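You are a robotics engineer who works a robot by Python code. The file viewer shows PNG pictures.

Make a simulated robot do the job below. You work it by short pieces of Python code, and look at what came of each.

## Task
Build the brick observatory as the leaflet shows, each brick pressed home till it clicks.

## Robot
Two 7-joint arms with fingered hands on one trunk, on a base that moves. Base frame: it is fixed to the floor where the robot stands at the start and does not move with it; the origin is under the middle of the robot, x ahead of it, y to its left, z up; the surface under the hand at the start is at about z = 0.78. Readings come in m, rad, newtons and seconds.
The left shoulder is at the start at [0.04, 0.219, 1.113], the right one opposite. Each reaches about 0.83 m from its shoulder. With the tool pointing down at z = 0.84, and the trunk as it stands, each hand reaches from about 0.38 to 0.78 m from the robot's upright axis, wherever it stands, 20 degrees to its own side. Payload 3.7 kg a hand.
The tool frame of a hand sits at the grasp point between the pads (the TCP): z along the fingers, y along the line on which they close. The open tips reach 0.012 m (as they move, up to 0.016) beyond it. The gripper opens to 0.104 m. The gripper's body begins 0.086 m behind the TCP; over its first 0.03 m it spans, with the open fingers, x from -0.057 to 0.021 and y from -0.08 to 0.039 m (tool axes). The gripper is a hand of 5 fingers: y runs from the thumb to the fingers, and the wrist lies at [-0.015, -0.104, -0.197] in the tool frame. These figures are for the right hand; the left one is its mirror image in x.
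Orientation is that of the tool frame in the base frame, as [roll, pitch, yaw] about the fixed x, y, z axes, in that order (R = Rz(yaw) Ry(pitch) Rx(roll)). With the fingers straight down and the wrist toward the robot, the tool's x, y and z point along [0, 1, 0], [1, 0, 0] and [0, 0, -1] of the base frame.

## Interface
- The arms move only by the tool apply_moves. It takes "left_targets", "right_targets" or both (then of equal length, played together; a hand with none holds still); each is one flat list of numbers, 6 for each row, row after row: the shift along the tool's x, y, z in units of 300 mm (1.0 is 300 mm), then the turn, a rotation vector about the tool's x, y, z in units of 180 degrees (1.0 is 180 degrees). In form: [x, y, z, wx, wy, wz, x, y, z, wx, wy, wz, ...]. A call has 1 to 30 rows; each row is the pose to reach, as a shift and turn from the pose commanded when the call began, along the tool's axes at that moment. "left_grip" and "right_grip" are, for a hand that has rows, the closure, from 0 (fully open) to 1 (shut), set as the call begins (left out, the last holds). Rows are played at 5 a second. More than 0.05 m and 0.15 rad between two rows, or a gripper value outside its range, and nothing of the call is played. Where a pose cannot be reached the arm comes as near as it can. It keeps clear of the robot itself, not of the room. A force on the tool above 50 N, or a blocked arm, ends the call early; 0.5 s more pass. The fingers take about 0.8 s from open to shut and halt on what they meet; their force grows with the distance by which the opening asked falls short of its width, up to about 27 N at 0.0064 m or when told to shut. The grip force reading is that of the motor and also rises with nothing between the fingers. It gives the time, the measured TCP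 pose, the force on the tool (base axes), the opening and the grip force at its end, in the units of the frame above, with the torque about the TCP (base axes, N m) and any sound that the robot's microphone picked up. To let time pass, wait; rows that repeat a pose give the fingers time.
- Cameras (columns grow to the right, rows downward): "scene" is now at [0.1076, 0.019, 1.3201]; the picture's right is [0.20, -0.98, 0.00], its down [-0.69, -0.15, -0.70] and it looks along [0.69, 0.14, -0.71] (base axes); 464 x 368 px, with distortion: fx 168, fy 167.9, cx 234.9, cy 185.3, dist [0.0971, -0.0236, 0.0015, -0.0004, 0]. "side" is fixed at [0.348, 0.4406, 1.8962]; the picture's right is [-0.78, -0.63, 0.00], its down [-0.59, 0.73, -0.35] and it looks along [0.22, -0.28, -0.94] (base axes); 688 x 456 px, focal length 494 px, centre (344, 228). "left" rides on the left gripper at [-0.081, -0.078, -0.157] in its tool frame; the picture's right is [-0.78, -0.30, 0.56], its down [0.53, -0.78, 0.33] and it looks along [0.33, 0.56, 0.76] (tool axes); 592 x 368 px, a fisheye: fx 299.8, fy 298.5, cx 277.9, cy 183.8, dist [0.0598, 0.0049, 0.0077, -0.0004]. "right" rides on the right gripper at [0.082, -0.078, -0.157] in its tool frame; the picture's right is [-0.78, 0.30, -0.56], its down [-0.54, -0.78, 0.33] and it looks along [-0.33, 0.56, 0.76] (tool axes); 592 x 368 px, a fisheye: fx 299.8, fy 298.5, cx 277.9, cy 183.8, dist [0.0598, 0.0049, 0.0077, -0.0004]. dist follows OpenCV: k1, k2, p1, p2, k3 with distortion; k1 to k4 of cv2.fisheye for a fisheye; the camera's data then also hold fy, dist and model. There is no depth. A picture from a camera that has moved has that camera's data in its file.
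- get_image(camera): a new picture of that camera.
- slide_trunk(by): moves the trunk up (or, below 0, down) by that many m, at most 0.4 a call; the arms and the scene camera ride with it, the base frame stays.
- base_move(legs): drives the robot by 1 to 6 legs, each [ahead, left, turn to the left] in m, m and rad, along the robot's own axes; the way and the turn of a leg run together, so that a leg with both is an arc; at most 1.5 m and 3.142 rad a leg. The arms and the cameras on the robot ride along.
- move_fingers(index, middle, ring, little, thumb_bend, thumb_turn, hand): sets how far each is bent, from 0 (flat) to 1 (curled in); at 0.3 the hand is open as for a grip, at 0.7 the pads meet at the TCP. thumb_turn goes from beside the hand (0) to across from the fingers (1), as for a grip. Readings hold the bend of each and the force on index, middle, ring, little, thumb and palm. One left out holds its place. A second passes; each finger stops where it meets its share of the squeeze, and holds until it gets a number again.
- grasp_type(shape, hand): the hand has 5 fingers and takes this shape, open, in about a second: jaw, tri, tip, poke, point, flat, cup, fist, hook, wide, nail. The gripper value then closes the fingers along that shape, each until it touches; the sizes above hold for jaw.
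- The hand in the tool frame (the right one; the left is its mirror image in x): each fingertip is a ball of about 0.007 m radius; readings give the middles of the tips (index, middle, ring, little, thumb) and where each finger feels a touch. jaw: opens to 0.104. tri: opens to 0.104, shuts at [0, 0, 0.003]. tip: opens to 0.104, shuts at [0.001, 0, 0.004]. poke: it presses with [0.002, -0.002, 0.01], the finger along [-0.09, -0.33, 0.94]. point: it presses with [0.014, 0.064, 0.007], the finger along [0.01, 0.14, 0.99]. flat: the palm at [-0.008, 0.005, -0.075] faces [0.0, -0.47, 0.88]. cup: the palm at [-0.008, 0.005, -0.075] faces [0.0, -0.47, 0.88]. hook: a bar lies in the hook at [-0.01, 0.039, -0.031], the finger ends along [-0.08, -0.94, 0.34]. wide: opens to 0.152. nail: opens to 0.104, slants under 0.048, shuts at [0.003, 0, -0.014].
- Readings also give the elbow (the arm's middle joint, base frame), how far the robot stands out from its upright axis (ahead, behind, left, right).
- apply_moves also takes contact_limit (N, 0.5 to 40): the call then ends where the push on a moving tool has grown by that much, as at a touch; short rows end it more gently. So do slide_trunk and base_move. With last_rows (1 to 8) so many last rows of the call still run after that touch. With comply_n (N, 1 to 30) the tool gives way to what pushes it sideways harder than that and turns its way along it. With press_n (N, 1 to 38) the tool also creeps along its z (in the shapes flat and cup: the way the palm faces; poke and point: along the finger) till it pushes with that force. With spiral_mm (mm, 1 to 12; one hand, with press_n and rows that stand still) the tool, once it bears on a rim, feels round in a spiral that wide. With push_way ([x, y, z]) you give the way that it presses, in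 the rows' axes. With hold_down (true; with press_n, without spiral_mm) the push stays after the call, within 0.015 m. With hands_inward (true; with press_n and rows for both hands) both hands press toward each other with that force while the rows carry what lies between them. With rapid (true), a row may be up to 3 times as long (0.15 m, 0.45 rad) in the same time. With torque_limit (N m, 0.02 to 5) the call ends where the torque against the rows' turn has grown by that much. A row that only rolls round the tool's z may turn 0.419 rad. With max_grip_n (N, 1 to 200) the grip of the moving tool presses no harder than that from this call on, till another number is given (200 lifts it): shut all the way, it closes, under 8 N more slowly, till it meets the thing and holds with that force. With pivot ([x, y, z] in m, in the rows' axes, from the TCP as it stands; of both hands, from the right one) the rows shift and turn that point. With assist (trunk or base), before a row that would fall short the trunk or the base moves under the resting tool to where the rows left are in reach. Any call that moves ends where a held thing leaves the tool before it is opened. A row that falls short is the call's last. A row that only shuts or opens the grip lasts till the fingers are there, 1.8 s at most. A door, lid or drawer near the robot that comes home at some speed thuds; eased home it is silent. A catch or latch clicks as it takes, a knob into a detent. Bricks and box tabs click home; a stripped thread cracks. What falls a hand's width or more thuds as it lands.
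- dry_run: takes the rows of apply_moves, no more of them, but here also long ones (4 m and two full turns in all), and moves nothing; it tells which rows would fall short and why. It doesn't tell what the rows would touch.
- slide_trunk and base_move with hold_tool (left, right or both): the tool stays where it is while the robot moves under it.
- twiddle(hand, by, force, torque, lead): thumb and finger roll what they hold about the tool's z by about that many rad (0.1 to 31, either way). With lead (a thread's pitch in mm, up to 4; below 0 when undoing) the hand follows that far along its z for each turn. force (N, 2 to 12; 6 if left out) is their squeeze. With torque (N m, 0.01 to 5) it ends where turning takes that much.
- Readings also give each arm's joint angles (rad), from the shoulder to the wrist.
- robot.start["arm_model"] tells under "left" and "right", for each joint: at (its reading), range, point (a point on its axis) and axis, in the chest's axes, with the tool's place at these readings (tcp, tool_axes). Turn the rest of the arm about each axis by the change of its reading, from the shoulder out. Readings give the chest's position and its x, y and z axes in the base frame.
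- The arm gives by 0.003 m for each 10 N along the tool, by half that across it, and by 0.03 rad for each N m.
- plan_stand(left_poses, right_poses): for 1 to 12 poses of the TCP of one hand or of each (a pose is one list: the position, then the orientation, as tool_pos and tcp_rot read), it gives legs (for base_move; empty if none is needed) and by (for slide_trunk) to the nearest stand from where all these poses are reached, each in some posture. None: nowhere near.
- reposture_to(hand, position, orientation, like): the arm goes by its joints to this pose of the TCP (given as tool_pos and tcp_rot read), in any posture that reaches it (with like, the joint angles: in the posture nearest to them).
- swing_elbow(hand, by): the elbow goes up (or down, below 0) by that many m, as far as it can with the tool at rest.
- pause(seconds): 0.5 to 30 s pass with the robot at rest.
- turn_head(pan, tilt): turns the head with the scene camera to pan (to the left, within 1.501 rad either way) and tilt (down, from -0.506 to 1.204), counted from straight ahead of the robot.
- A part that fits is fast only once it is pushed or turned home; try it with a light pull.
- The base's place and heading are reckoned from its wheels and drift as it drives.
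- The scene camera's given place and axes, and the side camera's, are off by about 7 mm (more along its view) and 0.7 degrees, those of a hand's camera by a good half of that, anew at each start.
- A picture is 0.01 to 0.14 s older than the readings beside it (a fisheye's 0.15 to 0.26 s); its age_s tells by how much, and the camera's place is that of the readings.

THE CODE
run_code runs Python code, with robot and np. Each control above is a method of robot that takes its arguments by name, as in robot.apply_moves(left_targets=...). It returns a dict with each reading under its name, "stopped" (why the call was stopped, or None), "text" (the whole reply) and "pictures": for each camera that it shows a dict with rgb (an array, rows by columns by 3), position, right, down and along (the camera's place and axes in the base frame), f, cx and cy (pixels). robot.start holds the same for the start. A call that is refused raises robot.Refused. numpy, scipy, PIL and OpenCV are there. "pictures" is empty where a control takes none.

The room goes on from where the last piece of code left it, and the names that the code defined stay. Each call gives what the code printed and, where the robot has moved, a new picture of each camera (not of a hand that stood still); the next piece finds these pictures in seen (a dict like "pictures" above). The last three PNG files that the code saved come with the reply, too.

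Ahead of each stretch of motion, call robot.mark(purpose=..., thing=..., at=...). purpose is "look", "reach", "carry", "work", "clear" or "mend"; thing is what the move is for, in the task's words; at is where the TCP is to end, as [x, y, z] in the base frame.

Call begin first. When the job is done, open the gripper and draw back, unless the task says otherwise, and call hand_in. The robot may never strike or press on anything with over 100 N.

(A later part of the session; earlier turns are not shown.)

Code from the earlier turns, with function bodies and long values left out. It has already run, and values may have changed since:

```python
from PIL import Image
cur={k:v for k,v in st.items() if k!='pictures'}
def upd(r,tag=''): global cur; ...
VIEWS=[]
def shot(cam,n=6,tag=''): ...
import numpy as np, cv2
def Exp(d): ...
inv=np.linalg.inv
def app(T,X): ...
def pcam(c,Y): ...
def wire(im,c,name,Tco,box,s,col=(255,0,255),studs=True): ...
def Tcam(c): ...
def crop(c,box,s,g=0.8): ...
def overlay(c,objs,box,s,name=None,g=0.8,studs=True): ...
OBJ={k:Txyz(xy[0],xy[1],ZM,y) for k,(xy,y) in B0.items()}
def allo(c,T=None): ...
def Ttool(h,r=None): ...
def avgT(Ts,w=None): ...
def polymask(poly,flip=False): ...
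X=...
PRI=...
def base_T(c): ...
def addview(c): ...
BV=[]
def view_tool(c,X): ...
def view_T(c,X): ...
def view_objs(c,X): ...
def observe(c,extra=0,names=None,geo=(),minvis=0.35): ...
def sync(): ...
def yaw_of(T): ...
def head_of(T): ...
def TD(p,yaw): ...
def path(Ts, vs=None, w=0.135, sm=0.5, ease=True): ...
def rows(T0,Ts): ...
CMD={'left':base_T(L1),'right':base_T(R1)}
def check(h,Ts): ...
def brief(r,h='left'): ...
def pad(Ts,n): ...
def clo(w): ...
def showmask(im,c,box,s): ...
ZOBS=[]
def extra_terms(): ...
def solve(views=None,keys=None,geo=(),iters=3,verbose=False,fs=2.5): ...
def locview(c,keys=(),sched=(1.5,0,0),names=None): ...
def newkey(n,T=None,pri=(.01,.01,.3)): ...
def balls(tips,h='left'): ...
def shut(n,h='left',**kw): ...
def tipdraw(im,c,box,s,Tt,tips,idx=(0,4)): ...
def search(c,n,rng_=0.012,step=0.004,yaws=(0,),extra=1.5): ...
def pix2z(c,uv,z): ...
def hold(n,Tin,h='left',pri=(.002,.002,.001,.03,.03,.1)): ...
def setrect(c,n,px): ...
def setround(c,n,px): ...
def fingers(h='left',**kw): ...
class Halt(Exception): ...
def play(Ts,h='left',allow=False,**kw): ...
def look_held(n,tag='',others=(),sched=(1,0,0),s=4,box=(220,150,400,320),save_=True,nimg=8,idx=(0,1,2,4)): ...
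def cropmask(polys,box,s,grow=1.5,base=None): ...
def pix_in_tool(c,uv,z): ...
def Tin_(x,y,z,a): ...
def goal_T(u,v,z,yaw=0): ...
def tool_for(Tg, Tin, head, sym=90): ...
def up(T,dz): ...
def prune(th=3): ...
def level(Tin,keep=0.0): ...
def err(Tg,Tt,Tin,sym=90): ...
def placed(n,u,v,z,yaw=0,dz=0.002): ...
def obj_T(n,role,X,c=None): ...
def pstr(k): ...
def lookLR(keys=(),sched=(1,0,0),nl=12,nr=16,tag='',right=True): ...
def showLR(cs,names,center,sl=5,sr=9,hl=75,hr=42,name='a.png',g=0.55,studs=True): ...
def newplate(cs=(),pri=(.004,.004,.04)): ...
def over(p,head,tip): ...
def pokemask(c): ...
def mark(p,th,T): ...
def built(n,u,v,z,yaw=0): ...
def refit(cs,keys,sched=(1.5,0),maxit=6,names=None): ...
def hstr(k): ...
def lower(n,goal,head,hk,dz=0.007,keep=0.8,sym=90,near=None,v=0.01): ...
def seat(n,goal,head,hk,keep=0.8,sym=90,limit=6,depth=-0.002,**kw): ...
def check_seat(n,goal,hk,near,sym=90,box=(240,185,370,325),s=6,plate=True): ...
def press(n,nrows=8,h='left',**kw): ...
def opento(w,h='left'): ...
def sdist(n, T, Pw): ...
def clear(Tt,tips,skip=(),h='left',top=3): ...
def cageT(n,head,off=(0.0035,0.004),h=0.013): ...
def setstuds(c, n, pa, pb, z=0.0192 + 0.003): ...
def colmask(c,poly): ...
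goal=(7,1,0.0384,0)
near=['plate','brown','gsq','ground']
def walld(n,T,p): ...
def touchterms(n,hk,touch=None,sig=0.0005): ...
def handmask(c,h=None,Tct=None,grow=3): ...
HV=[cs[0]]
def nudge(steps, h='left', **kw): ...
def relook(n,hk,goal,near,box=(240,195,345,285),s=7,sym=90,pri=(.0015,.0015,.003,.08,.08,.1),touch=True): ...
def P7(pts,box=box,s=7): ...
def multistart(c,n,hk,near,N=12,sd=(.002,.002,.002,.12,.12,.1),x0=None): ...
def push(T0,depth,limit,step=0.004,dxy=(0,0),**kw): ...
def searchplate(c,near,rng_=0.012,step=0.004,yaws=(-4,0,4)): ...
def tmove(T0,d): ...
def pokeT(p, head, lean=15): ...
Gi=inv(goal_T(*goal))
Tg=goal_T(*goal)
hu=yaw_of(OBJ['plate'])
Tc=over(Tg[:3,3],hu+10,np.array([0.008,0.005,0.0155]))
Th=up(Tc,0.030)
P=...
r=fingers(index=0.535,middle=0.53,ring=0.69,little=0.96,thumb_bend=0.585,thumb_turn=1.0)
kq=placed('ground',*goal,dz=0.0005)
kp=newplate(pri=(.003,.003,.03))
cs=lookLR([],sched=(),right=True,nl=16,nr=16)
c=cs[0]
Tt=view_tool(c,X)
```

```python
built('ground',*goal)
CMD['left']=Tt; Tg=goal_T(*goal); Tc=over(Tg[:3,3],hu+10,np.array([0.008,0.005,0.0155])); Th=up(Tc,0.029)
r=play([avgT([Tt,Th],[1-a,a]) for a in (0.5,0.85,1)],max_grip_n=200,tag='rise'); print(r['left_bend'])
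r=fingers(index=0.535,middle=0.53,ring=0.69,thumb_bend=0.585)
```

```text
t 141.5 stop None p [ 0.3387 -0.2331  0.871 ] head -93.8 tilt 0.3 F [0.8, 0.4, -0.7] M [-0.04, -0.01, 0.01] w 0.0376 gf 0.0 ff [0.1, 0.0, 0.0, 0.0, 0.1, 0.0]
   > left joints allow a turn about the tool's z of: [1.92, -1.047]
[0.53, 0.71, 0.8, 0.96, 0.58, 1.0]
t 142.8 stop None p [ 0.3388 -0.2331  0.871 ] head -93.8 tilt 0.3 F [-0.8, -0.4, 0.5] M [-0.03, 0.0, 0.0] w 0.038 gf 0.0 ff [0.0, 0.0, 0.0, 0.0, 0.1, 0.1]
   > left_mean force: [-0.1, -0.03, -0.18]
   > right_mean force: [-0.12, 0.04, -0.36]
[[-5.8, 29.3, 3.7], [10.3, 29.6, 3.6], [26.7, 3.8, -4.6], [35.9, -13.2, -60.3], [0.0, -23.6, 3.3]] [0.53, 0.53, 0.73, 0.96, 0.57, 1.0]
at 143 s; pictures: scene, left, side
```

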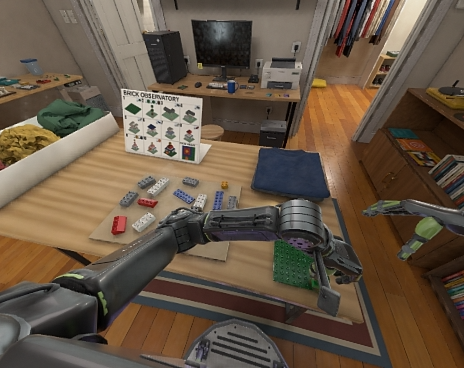

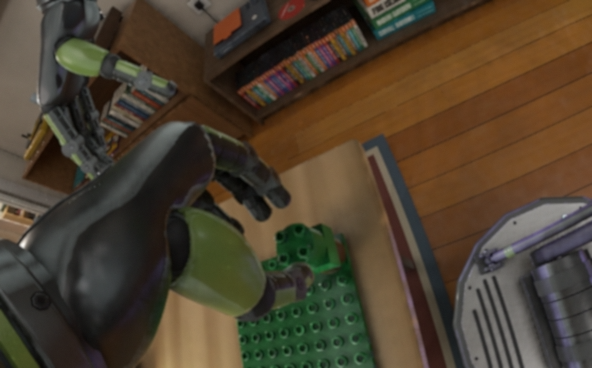

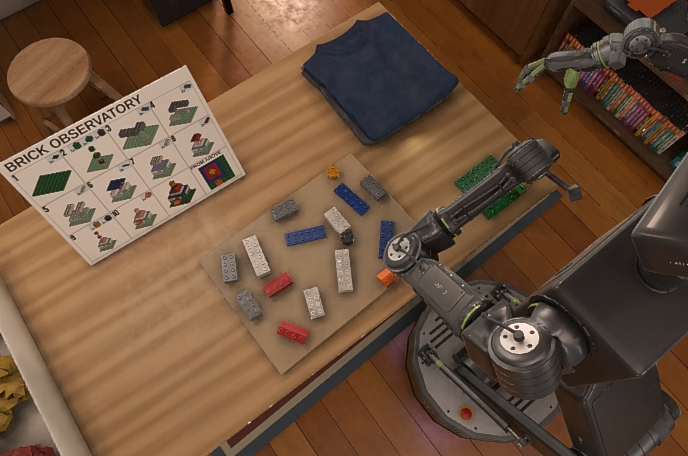

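```python
kq=placed('ground',*goal,dz=0.0015); kp=newplate(pri=(.003,.003,.03))
cs=lookLR([],sched=(),right=True,nl=20,nr=12); c=cs[0]
refit(cs,[kp],(1.5,1,0.5,0),4,names=['plate']); refit(cs,[kp,kq],(1,0.5,0),6,names=near); print(pstr(kq),X[kp],X['v_%d'%c['id']])
Tt=view_tool(c,X); print((inv(Tt)@goal_T(*goal))[:3,3])
old=[v for v in BV if v['cam']=='left' and abs(v['st']['time']-118.6)<0.05][0]
Image.fromarray(np.hstack([crop(old,(270,205,370,295),8,0.5),crop(c,(262,205,362,295),8,0.5)])).save('a.png')
built('ground',*goal); sync()
Tc=over(goal_T(*goal)[:3,3],hu+10,np.array([0.0045,0.0045,0.0150])); CMD['left']=Tt
r=play(path([Tt,Tc],[0.012]),tag='down',allow=True)
r=fingers(index=0.607,middle=0.595,ring=0.70,thumb_bend=0.68)
```

```text
du 0.3 dv -0.3 dz -0.3 mm tilt (-0.8 -0.4) yaw -0.5 sd [0.5 0.7 0.9 1.  0.9 0.6] [ 0.404  -0.2042 -1.8075] [-0.0002  0.0008 -0.0001 -0.0008  0.0005  0.0007]
[0.008  0.0054 0.0453]
t 144.1 stop None p [ 0.3424 -0.2337  0.8393] head -93.8 tilt 0.3 F [-0.2, 0.6, 0.8] M [-0.02, -0.05, 0.02] w 0.038 gf 0.1 ff [0.0, 0.0, 0.0, 0.0, 0.0, 0.0]
   > left joints allow a turn about the tool's z of: [1.92, -1.047]
t 145.2 stop None p [ 0.3401 -0.2336  0.841 ] head -93.9 tilt 0.2 F [-1.9, 0.4, 2.7] M [0.06, -0.01, -0.03] w 0.0222 gf 16.9 ff [8.0, 9.0, 0.3, 0.0, 17.0, 0.0]
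   > left_mean force: [-0.23, 0.22, 1.2]
   > left_touch: [[-0.0033, 0.0184, 0.0056], [0.0114, 0.0208, 0.0052], [0.0212, 0.0081, 0.0], -, [0.0015, -0.0103, 0.0048]]
   > right_mean force: [0.09, 0.27, -0.06]
[[-6.0, 21.4, 5.1], [12.3, 24.1, 5.1], [26.9, 8.0, -0.3], [35.9, -13.2, -60.3], [0.7, -14.9, 5.1]] [0.58, 0.56, 0.7, 0.96, 0.68, 1.0]
at 145 s; pictures: scene, left, side, a.png
```

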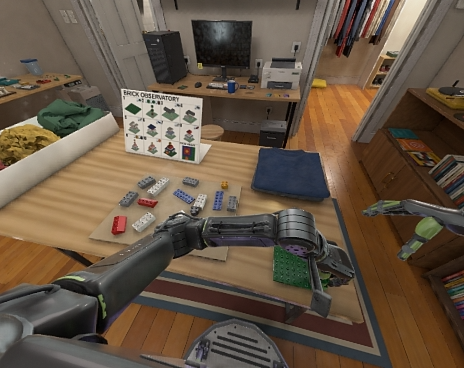

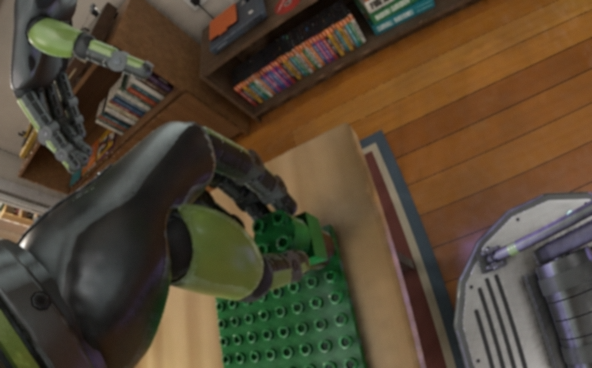

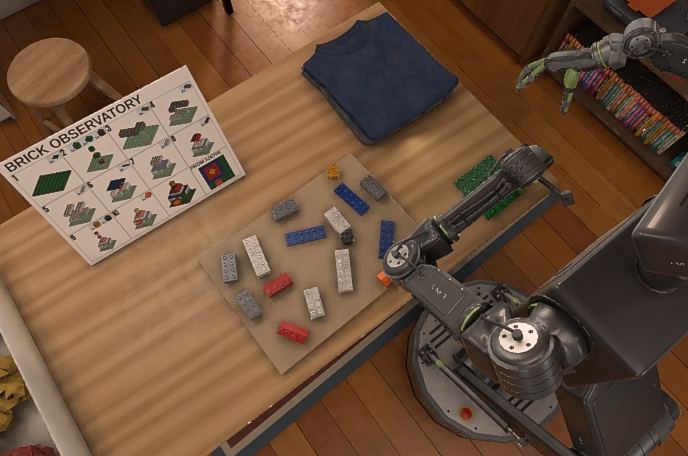

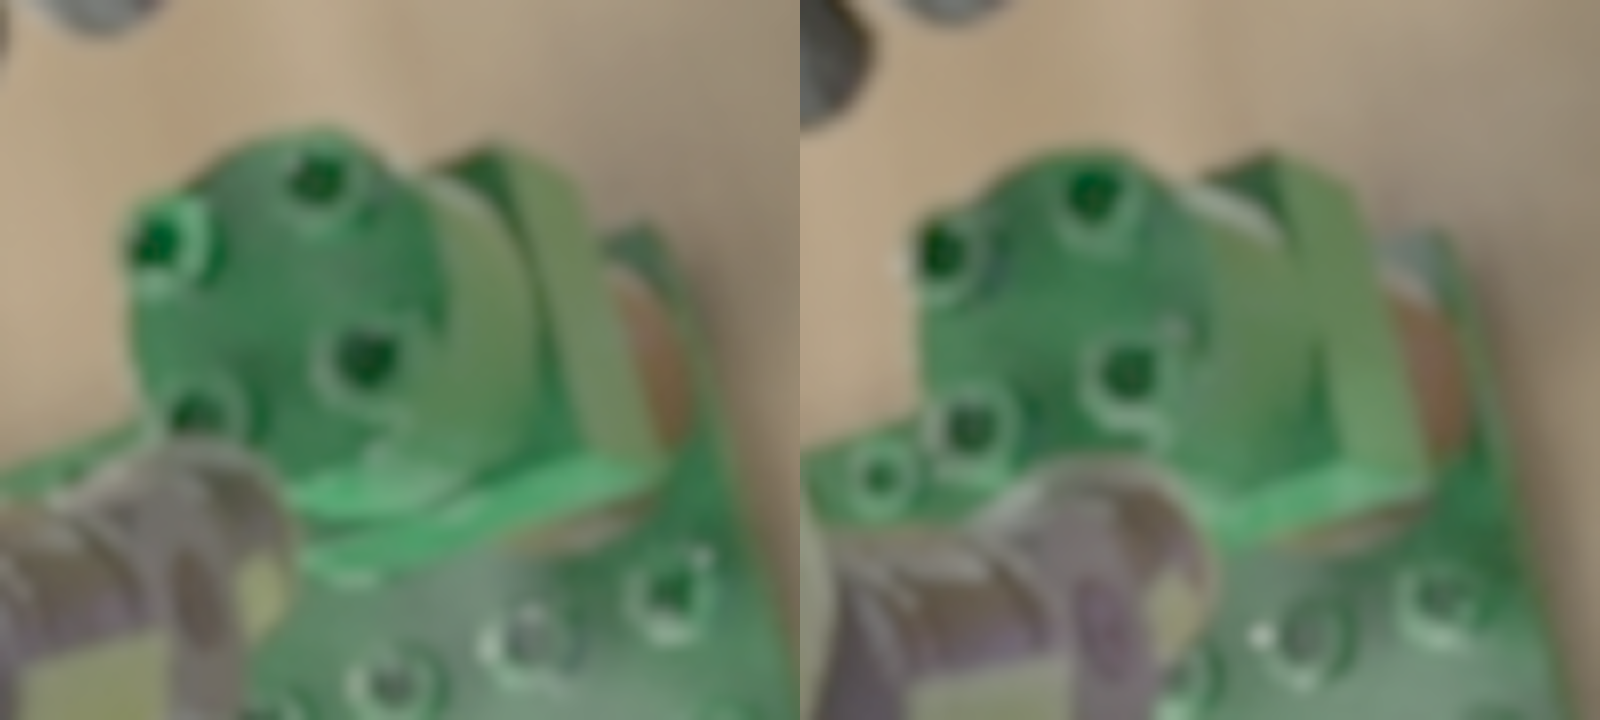

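```python
c0=shot('right',10); l0=shot('left',8)
T0=Ttool('left'); CMD['left']=T0
r=play([up(T0,z) for z in (0.002,0.004,0.0055)],allow=True,tag='pull'); print(r.get('left_touch'))
shot('left',3); c1=shot('right',10); l1=shot('left',10)
u=pcam(cs[1],app(inv(view_T(cs[1],X)),goal_T(6,2,0)[:3,3])).round().astype(int); print(u)
b=(u[0]-60,u[1]-70,u[0]+60,u[1]+50)
Image.fromarray(np.hstack([crop(c0,b,6,0.55),crop(c1,b,6,0.55)])).save('a.png')
b=(220,190,380,350)
Image.fromarray(np.hstack([crop(l0,b,5,0.55),crop(l1,b,5,0.55)])).save('b.png')
```

```text
t 146.1 stop None p [ 0.3425 -0.2331  0.8447] head -93.9 tilt 0.1 F [0.4, -0.6, 0.0] M [-0.02, 0.0, -0.01] w 0.0227 gf 17.5 ff [8.1, 9.3, 0.6, 0.0, 16.5, 0.1]
   > left_touch: [[-0.0029, 0.0179, 0.0058], [0.0108, 0.0205, 0.0053], [0.0213, 0.0072, 0.0003], -, [0.0014, -0.0107, 0.005]]
   > left joints allow a turn about the tool's z of: [1.92, -1.047]
[[-0.0029, 0.0179, 0.0058], [0.0108, 0.0205, 0.0053], [0.0213, 0.0072, 0.0003], None, [0.0014, -0.0107, 0.005]]
[ 92 268]
at 146 s; pictures: scene, left, side, a.png, b.png
```

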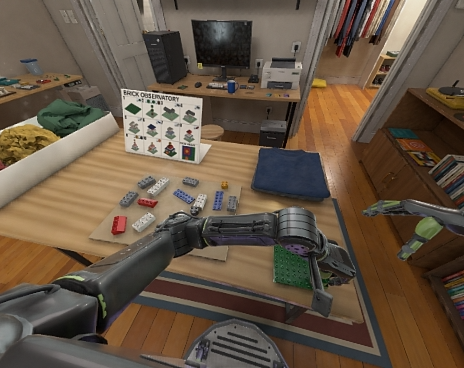

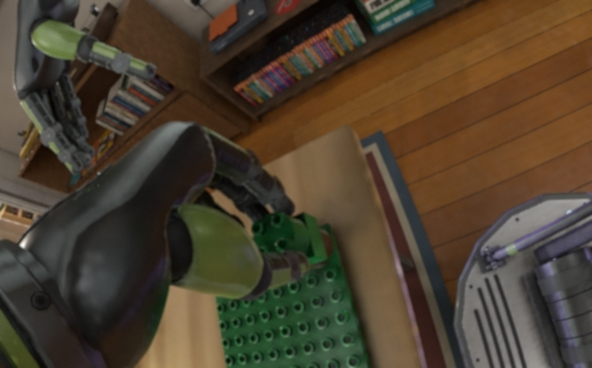

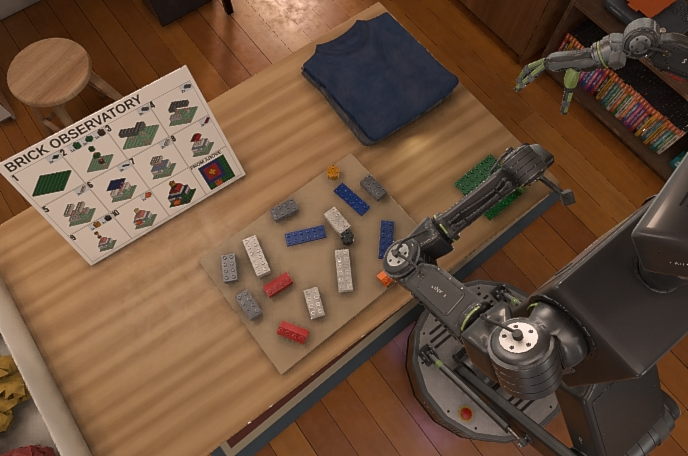

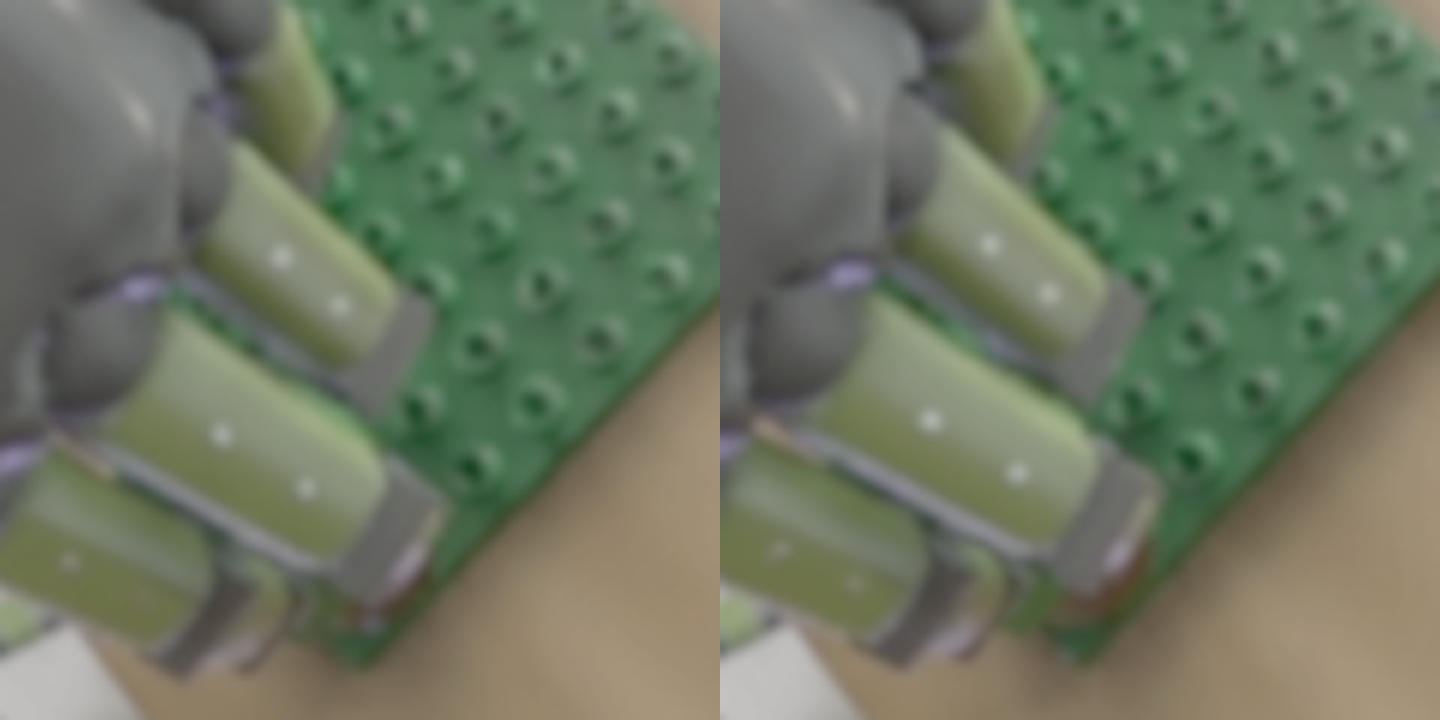

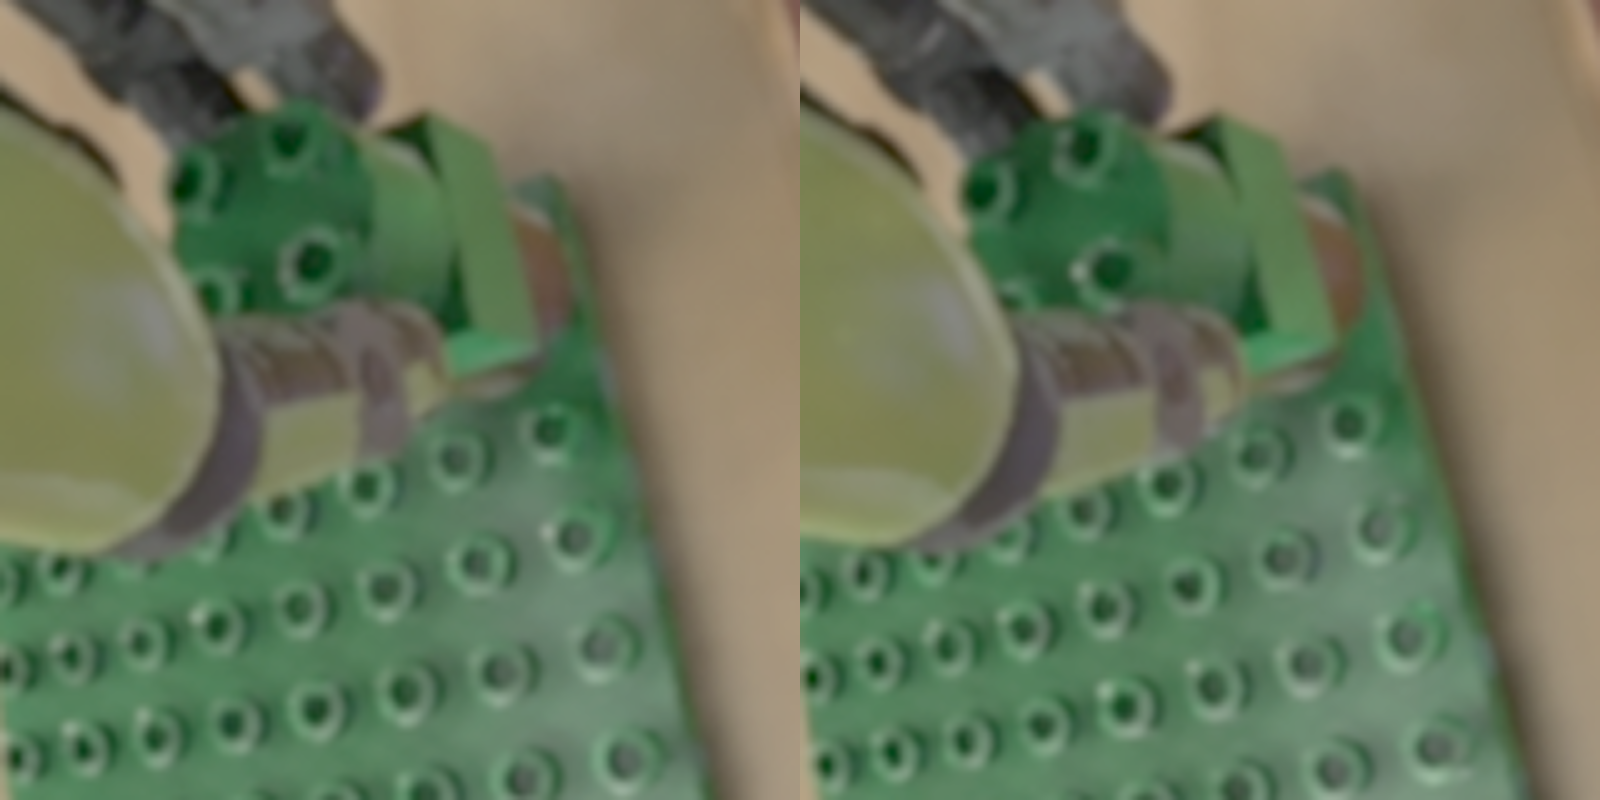

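```python
T0=Ttool('left'); CMD['left']=T0
mark('clear','green round brick',up(T0,0.035))
r=play([up(T0,z) for z in (-0.0025,-0.0048)],allow=True,tag='set back')
r=fingers(index=0.52,middle=0.51,ring=0.58,thumb_bend=0.57)
TRI=lambda w: np.array([[-0.0083,w/2+0.007,0.004],[0.0088,w/2+0.007,0.004],[0.025,-0.0066,-0.055],[0.036,-0.008,-0.062],[0,-w/2-0.007,0.0025]])
def pickT(n,head,h=0.016,off=(0,0)): return over(np.r_[OBJ[n][:2,3],X['z'][0]],head,np.array([off[0],off[1],h]))
hd=yaw_of(OBJ['greyR'])-90; Tq=pickT('greyR',hd); print(hd,clear(Tq,TRI(0.043),top=4),clear(Tq,TRI(0.041),top=4))
T0=Ttool('left'); CMD['left']=T0
Th=up(Tq,0.04); T1=up(T0,0.036); mid=avgT([T1,Th],[0.6,0.4]); mid[2,3]=0.878
P=path([T0,T1,mid,Th],[0.02,0.044,0.04],sm=0.35); print(len(P),check('left',P)); print(np.array([T[:3,3] for T in P]))
```

```text
t 146.9 stop None p [ 0.3406 -0.2338  0.841 ] head -93.9 tilt 0.3 F [-0.2, -0.3, 2.0] M [0.11, -0.01, 0.0] w 0.0227 gf 17.8 ff [8.3, 9.6, 0.5, 0.0, 17.3, 0.1]
   > left_touch: [[-0.0025, 0.0176, 0.0048], [0.0113, 0.02, 0.0052], [0.0208, 0.0071, -0.0004], -, [0.0019, -0.0104, 0.005]]
   > left joints allow a turn about the tool's z of: [1.92, -1.047]
t 147.8 stop None p [ 0.3422 -0.232   0.8413] head -93.7 tilt 0.2 F [-0.3, 0.3, 0.0] M [-0.01, 0.03, -0.01] w 0.044 gf 0.1 ff [0.1, 0.0, 0.0, 0.0, 0.1, 0.0]
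   > left_mean force: [0.08, -0.18, 0.38]
   > right_mean force: [0.37, -0.12, -0.25]
[[-5.7, 31.2, 3.7], [12.7, 31.4, 4.1], [26.7, 25.1, 0.1], [33.2, -12.9, -60.2], [-0.1, -27.9, 2.7]] [0.52, 0.51, 0.57, 0.96, 0.52, 1.0]
-98.64410456573185 [(4.7, 'greyR', [0, -28, 2]), (6.2, 'blue2', [0, -28, 2]), (65.7, 'w4F', [0, -37, -32]), (67.5, 'blue3', [0, -29, -1])] [(3.7, 'greyR', [0, -28, 2]), (7.1, 'blue2', [0, -28, 2]), (66.2, 'w4F', [0, -36, -32]), (67.7, 'blue3', [0, -28, -1])]
13 every row is in reach
[[ 0.3422 -0.232   0.8498]
 [ 0.3424 -0.2319  0.8648]
 [ 0.3547 -0.2224  0.8767]
 [ 0.3865 -0.198   0.8776]
 [ 0.4195 -0.1727  0.8778]
 [ 0.4521 -0.1477  0.8773]
 [ 0.4824 -0.1245  0.8727]
 [ 0.512  -0.1018  0.8669]
 [ 0.5416 -0.079   0.8611]
 [ 0.5712 -0.0563  0.8553]
 [ 0.5979 -0.0359  0.85  ]
 [ 0.6157 -0.0222  0.8466]
 [ 0.6245 -0.0154  0.8448]]
at 148 s; pictures: scene, left, side
```

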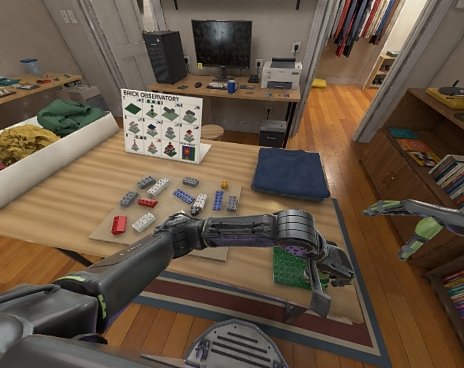

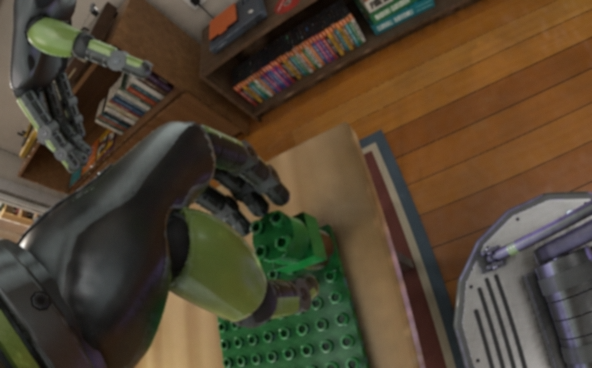

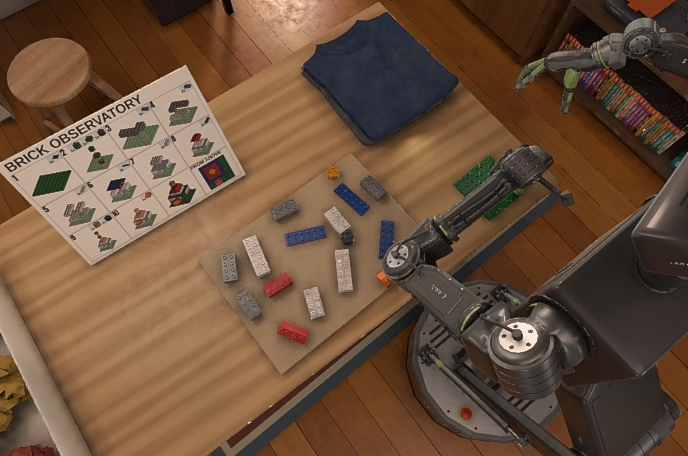

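```python
T1=up(T0,0.040); mid[2,3]=0.88
mark('reach','grey 2x4 brick',Tq)
r=play(path([T0,T1,mid,Th],[0.02,0.044,0.04],sm=0.35),tag='hover')
r=upd(robot.grasp_type(shape='tri',hand='left'),'tri')
def look_loose(n,others=(),box=(200,130,440,340),s=4,show=True):
    shot('left',2)
    ks=[newkey(m,pri=(.004,.004,.08)) for m in [n]+list(others)]
    cs=lookLR([],sched=(),right=False,nl=10); c=cs[0]; refit(cs,ks,(1.5,0.7,0),4); Tt=view_tool(c,X)
    print(n,'in tool',(inv(Tt)@OBJ[n])[:3,3],'pos',OBJ[n][:2,3],'yaw %.1f'%yaw_of(OBJ[n]),'chi',{m:round(float(o['chi']),1) for m,o in c['obs'].items()})
    if show:
        im=overlay(c,view_objs(c,X),box,s,g=0.6); tipdraw(im,c,box,s,Tt,cur['left_fingertips'],(0,1,4)); Image.fromarray(im).save('a.png')
    return c,Tt
c,Tt=look_loose('greyR',['blue2','yellow'])
```

```text
t 150.9 stop None p [ 0.6252 -0.0195  0.8441] head -99.2 tilt 0.6 F [-0.1, -0.8, -0.6] M [-0.01, 0.06, 0.01] w 0.0425 gf 0.1 ff [0.1, 0.0, 0.1, 0.0, 0.0, 0.0]
   > left joints allow a turn about the tool's z of: [2.094, -2.094]
greyR in tool [ 0.0002 -0.0053  0.0559] pos [ 0.6246 -0.0155] yaw -8.5 chi {'blue2': 0.3, 'blue3': 0.9, 'yellow': 0.2, 'greyR': 0.3, 'plate': 1.3}
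at 154 s; pictures: scene, left, side, a.png
```

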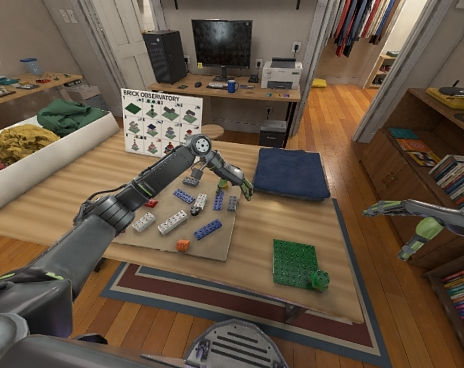

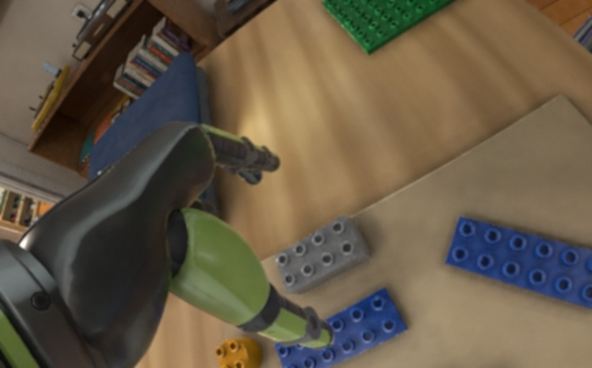

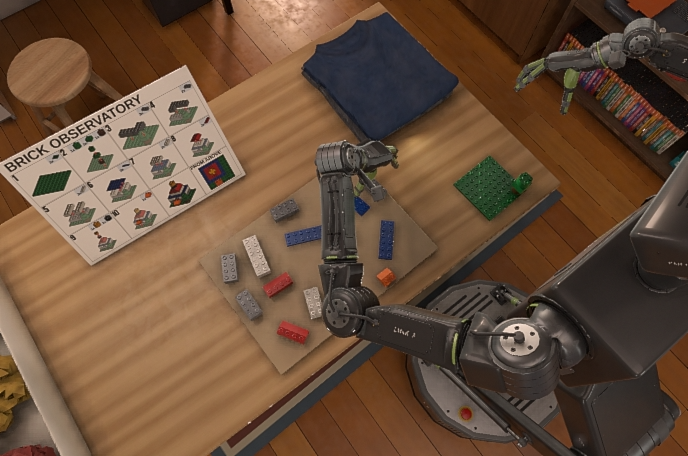

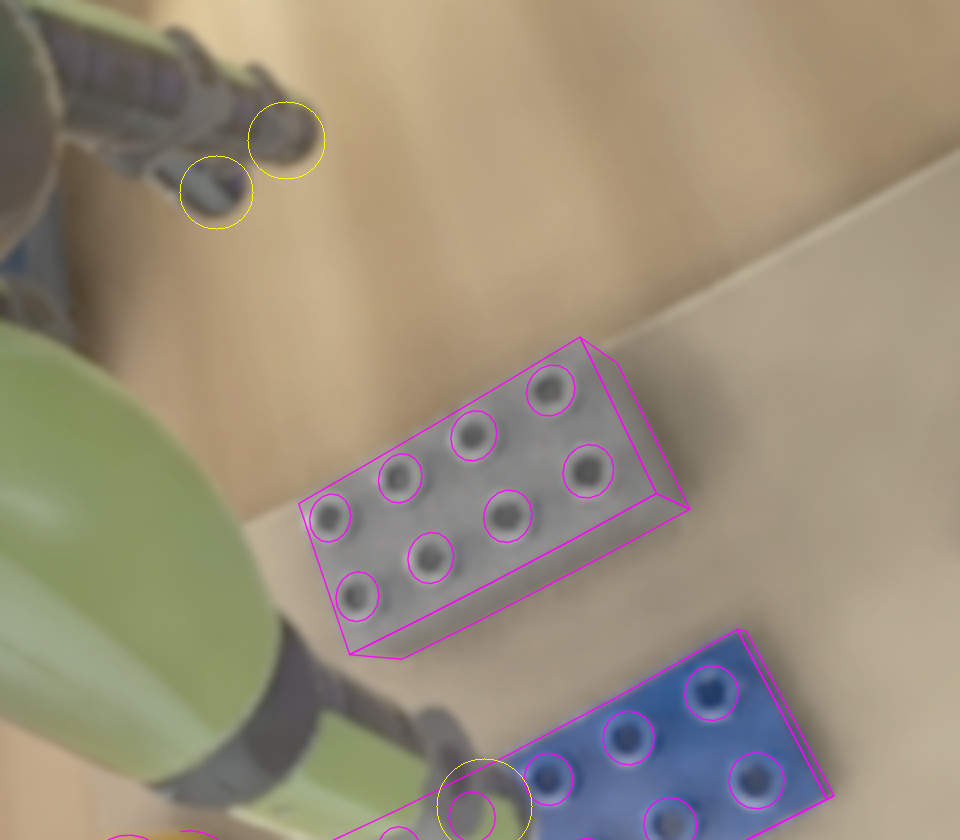

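```python
def descend(n,Tt,Tq,w,v=0.011):
    CMD['left']=Tt
    Ts=[avgT([Tt,Tq],[0.2,0.8]),Tq]; Ts[0][2,3]=Tq[2,3]+0.55*(Tt[2,3]-Tq[2,3])
    r=play(path([Tt]+Ts,[v,v]),grip=clo(w),tag='down',allow=True,max_grip_n=30)
    c,Tt=look_loose(n,show=False); return c,Tt
def grab_lift(n,Tt,force=12,dz=0.035,tilt=0):
    Tin=inv(Tt)@OBJ[n]
    r=shut(force); T0=Ttool('left'); CMD['left']=T0
    r=play([T0]+[up(T0,z*dz) for z in (0.12,0.35,0.7,1.0)],tag='lift',allow=True); print(r.get('left_touch'))
    tch=r.get('left_touch')
    if tch and tch[4] and (tch[0] or tch[1]):
        f=np.mean([t for t in tch[:2] if t],0); Tin[1,3]=(f[1]+tch[4][1])/2
    Tin[2,3]+=0.003
    return hold(n,Tin,pri=(.003,.002,.003,.08,.08,.1))
def look_hand(n,hk,keys=(),near=None,box=(200,150,400,350),s=4,right=False,nl=14,show=True):
    shot('left',2); ZOBS.clear(); touchterms(n,hk,sig=0.0008)
    cs=lookLR([],sched=(),right=right,nl=nl); c=cs[0]; refit(cs,[hk]+list(keys),(2,1.5,1,0.5,0),6,names=near); ZOBS.clear(); HV.append(c)
    print(hstr(hk),'chi',{m:round(float(o['chi']),1) for m,o in c['obs'].items() if 'chi' in o})
    if show:
        a=overlay(c,[o for o in view_objs(c,X) if near is None or o[0] in near],box,s,g=0.55); Image.fromarray(np.hstack([a,crop(c,box,s,0.55)])).save('a.png')
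    return cs
n='greyR'; Tq=pickT(n,yaw_of(OBJ[n])-90,off=(0,-0.001))
c,Tt=descend(n,Tt,Tq,0.043)
d=(inv(Tt)@OBJ[n])[:3,3]
if abs(d[0])<0.004 and abs(d[1])<0.005 and 0.013<d[2]<0.0185:
    mark('carry','grey 2x4 brick',goal_T(5,4,0.019,90))
    hk=grab_lift(n,Tt); HV=[]; cs=look_hand(n,hk)
```

```text
t 157.4 stop None p [ 0.6254 -0.0146  0.8029] head -98.6 tilt 0.3 F [-0.4, 0.2, -0.1] M [0.0, -0.01, 0.01] w 0.042 gf 0.0 ff [0.0, 0.1, 0.1, 0.0, 0.1, 0.0]
   > left joints allow a turn about the tool's z of: [2.094, -2.269]
greyR in tool [-0.0002  0.0012  0.0136] pos [ 0.6243 -0.0168] yaw -8.5 chi {'blue2': 0.8, 'blue3': 0.5, 'yellow': 0.4, 'greyR': 0.4, 'plate': 0.9}
t 158.5 stop None p [ 0.6249 -0.0176  0.8062] head -98.6 tilt 0.2 F [-0.3, -0.9, 1.9] M [0.07, -0.03, -0.04] w 0.0184 gf 2.0 ff [1.0, 0.8, 0.0, 0.0, 1.5, 0.0]
   > left_mean force: [0.21, -0.96, 1.88]
   > left_touch: [[-0.0092, 0.0132, 0.0056], [0.009, 0.0128, 0.0047], -, -, [-0.0002, -0.019, 0.0033]]
   > right_mean force: [-0.06, 0.25, 0.2]
   > left joints allow a turn about the tool's z of: [2.094, -2.269]
[[-0.0095, 0.0162, 0.0052], [0.0088, 0.0168, 0.005], [0.0, -0.0214, 0.0038]] [0.62, 0.62, 0.95, 0.96, 0.61, 1.0]
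t 160.0 stop None p [ 0.6245 -0.0145  0.8368] head -98.7 tilt 0.3 F [0.4, 0.4, 0.7] M [0.0, -0.04, 0.02] w 0.0183 gf 11.9 ff [6.4, 5.4, 0.1, 0.1, 11.8, 0.0]
   > left_touch: [[-0.0082, 0.0118, 0.0038], [0.0089, 0.0126, 0.0049], -, -, [0.0005, -0.0192, 0.0027]]
   > left joints allow a turn about the tool's z of: [2.094, -2.094]
[[-0.0082, 0.0118, 0.0038], [0.0089, 0.0126, 0.0049], None, None, [0.0005, -0.0192, 0.0027]]
in hand [-0.  -3.4 14.7] yaw 0.7 tilt [ 0.2 -0.6] sd [0.4 0.4 0.5] chi {'blue2': 0.5, 'blue3': 0.6, 'yellow': 0.5, 'greyR': 0.0, 'plate': 1.5}
at 160 s; pictures: scene, left, side, a.png
```

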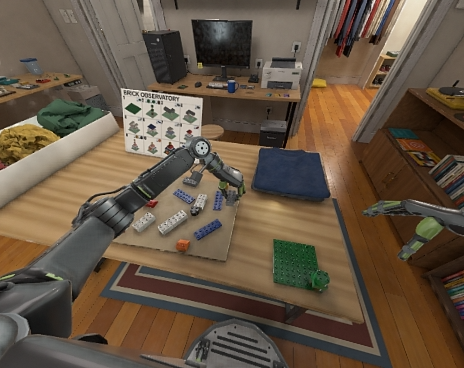

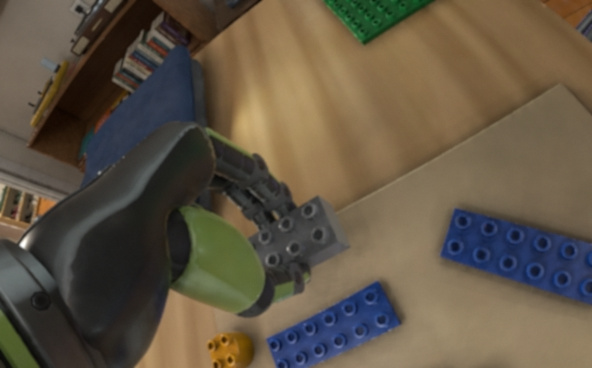

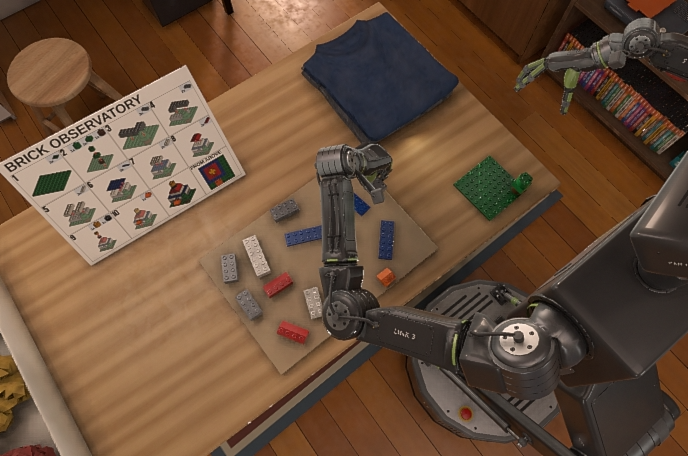

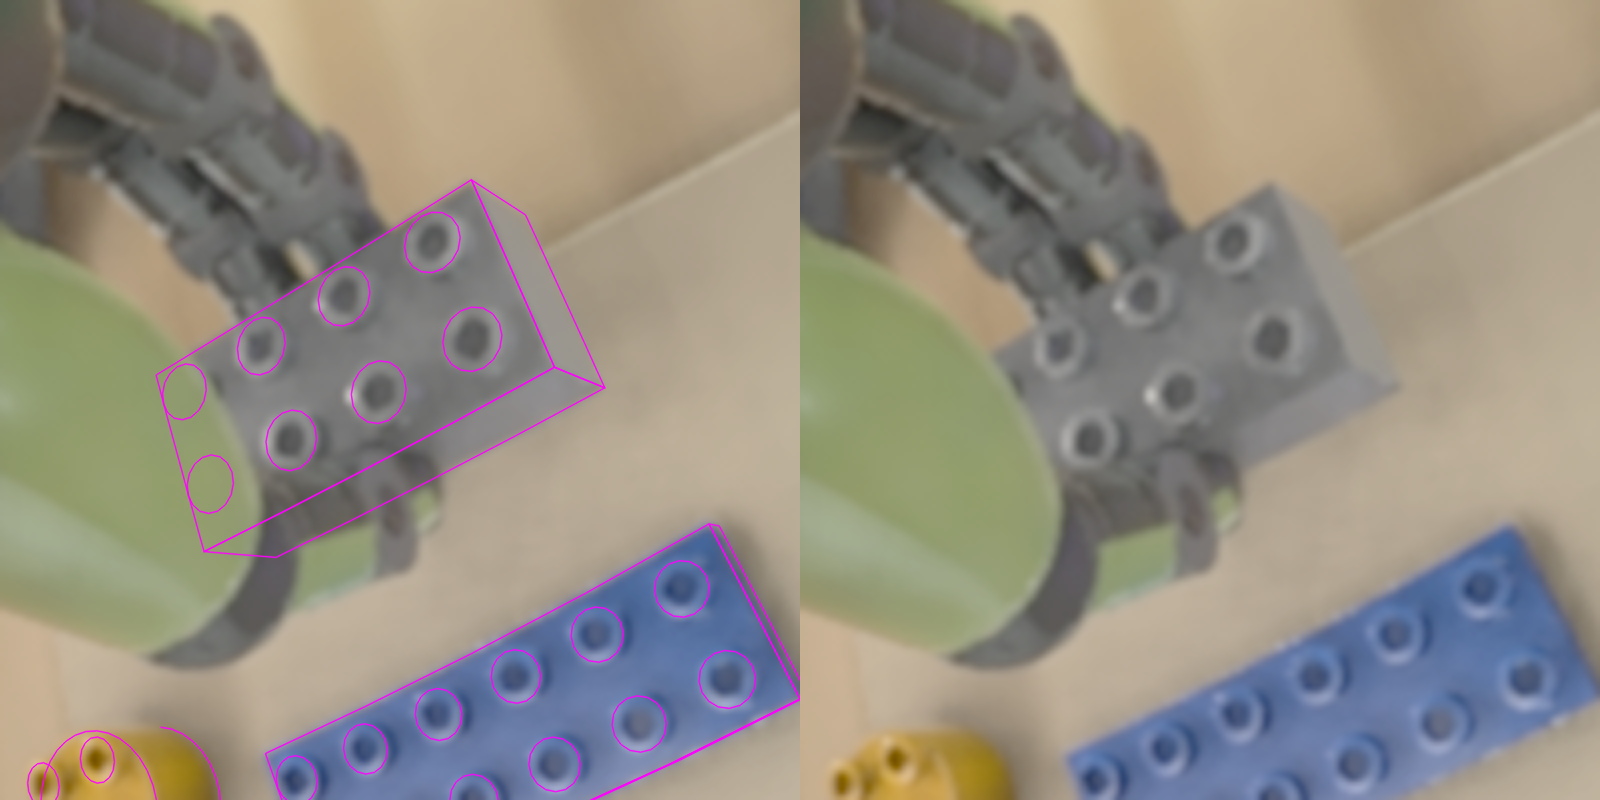

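```python
def carry(n,goal,head,hk,sym=180,dz=0.014,bias=(0,0),ztravel=None,keep=0.8,app_=0.022,dry=False,back=0.02):
    Tg=goal_T(*goal); Tin=Exp(X[hk]); Tt=view_tool(HV[-1],X); CMD['left']=Tt
    Th=up(tool_for(Tg,level(Tin,keep),head,sym),dz); Th[:3,3]+=OBJ['plate'][:3,:3]@np.r_[bias,0]*1e-3
    zt=max(Tt[2,3],Th[2,3]+app_) if ztravel is None else ztravel
    L=np.linalg.norm(Th[:2,3]-Tt[:2,3])
    m1=avgT([Tt,Th],[0.85,0.15]); m1[2,3]=zt; a=1-back/L
    m2=Th.copy(); m2[:3,3]=Tt[:3,3]*(1-a)+Th[:3,3]*a; m2[2,3]=zt
    P=path([Tt,m1,m2,Th],[0.04,0.044,0.018],sm=0.4); t=check('left',P); print(len(P),t)
    if dry or not t.startswith('every'): return P
    mark('carry',NAME[n],up(Th,-dz)); r=play(P,tag='carry'); return r
def look_place(n,hk,goal,near,sym=180,right=True,box=(200,150,400,350),s=4,ppri=(.004,.004,.04),hpri=(.0007,.0007,.001,.03,.03,.03)):
    shot('left',2); kp=newplate(pri=ppri); hk=hold(n,Exp(X[hk]),pri=hpri); ZOBS.clear(); touchterms(n,hk,sig=0.0008)
    cs=lookLR([],sched=(),right=right,nl=14,nr=12); c=cs[0]; refit(cs,[kp,hk],(2,1.5,1,0.5,0),5,names=near); ZOBS.clear(); HV.append(c)
    print(hstr(hk),X[kp],'|',err(goal_T(*goal),view_tool(c,X),Exp(X[hk]),sym),'chi',{m:round(float(o['chi']),1) for m,o in c['obs'].items() if 'chi' in o})
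    a=overlay(c,[o for o in view_objs(c,X) if o[0] in near],box,s,g=0.55); Image.fromarray(np.hstack([a,crop(c,box,s,0.55)])).save('a.png')
    return hk,cs
NAME={'greyR':'grey 2x4 brick','greyM':'grey 2x4 brick','greyL':'grey 2x4 brick','greyFL':'grey 2x4 brick','w6F':'white 2x6 brick','w6N':'white 2x6 brick','w4F':'white 2x4 brick','w4N':'white 2x4 brick','blue1':'blue 2x6 plate','blue2':'blue 2x6 plate','blue3':'blue 2x6 plate','red1':'red slope brick','red2':'red slope brick','black':'black round brick','yellow':'yellow round brick','orange':'orange slope brick'}
BUILT=['plate','brown','gsq','ground']
goal=(5,4,0,90); near=BUILT+[n]
r=carry(n,goal,-104,hk,bias=(-3,3))
hk,cs=look_place(n,hk,goal,near)
```

```text
11 every row is in reach
t 162.6 stop None p [ 0.4022 -0.2199  0.8129] head -102.9 tilt 0.9 F [-0.8, -0.4, 0.1] M [0.01, 0.0, 0.0] w 0.018 gf 11.6 ff [6.2, 6.8, 0.0, 0.0, 13.0, 0.1]
   > left_touch: [[-0.0081, 0.013, 0.0042], [0.009, 0.0123, 0.0049], -, -, [0.0009, -0.0197, 0.0029]]
   > left joints allow a turn about the tool's z of: [1.745, -1.571]
in hand [ 0.5 -3.6 15. ] yaw 0.6 tilt [0.4 0.9] sd [0.3 0.3 0.5] [ 0.4026 -0.2031 -1.7787] | du 4.4 dv 2.6 dz 11.3 mm, yaw -1.7, tilt (-0.2 -1.5) chi {'gsq': 0.8, 'brown': 0.5, 'ground': 0.7, 'greyR': 0.3, 'plate': 0.9}
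at 163 s; pictures: scene, left, side, a.png
```

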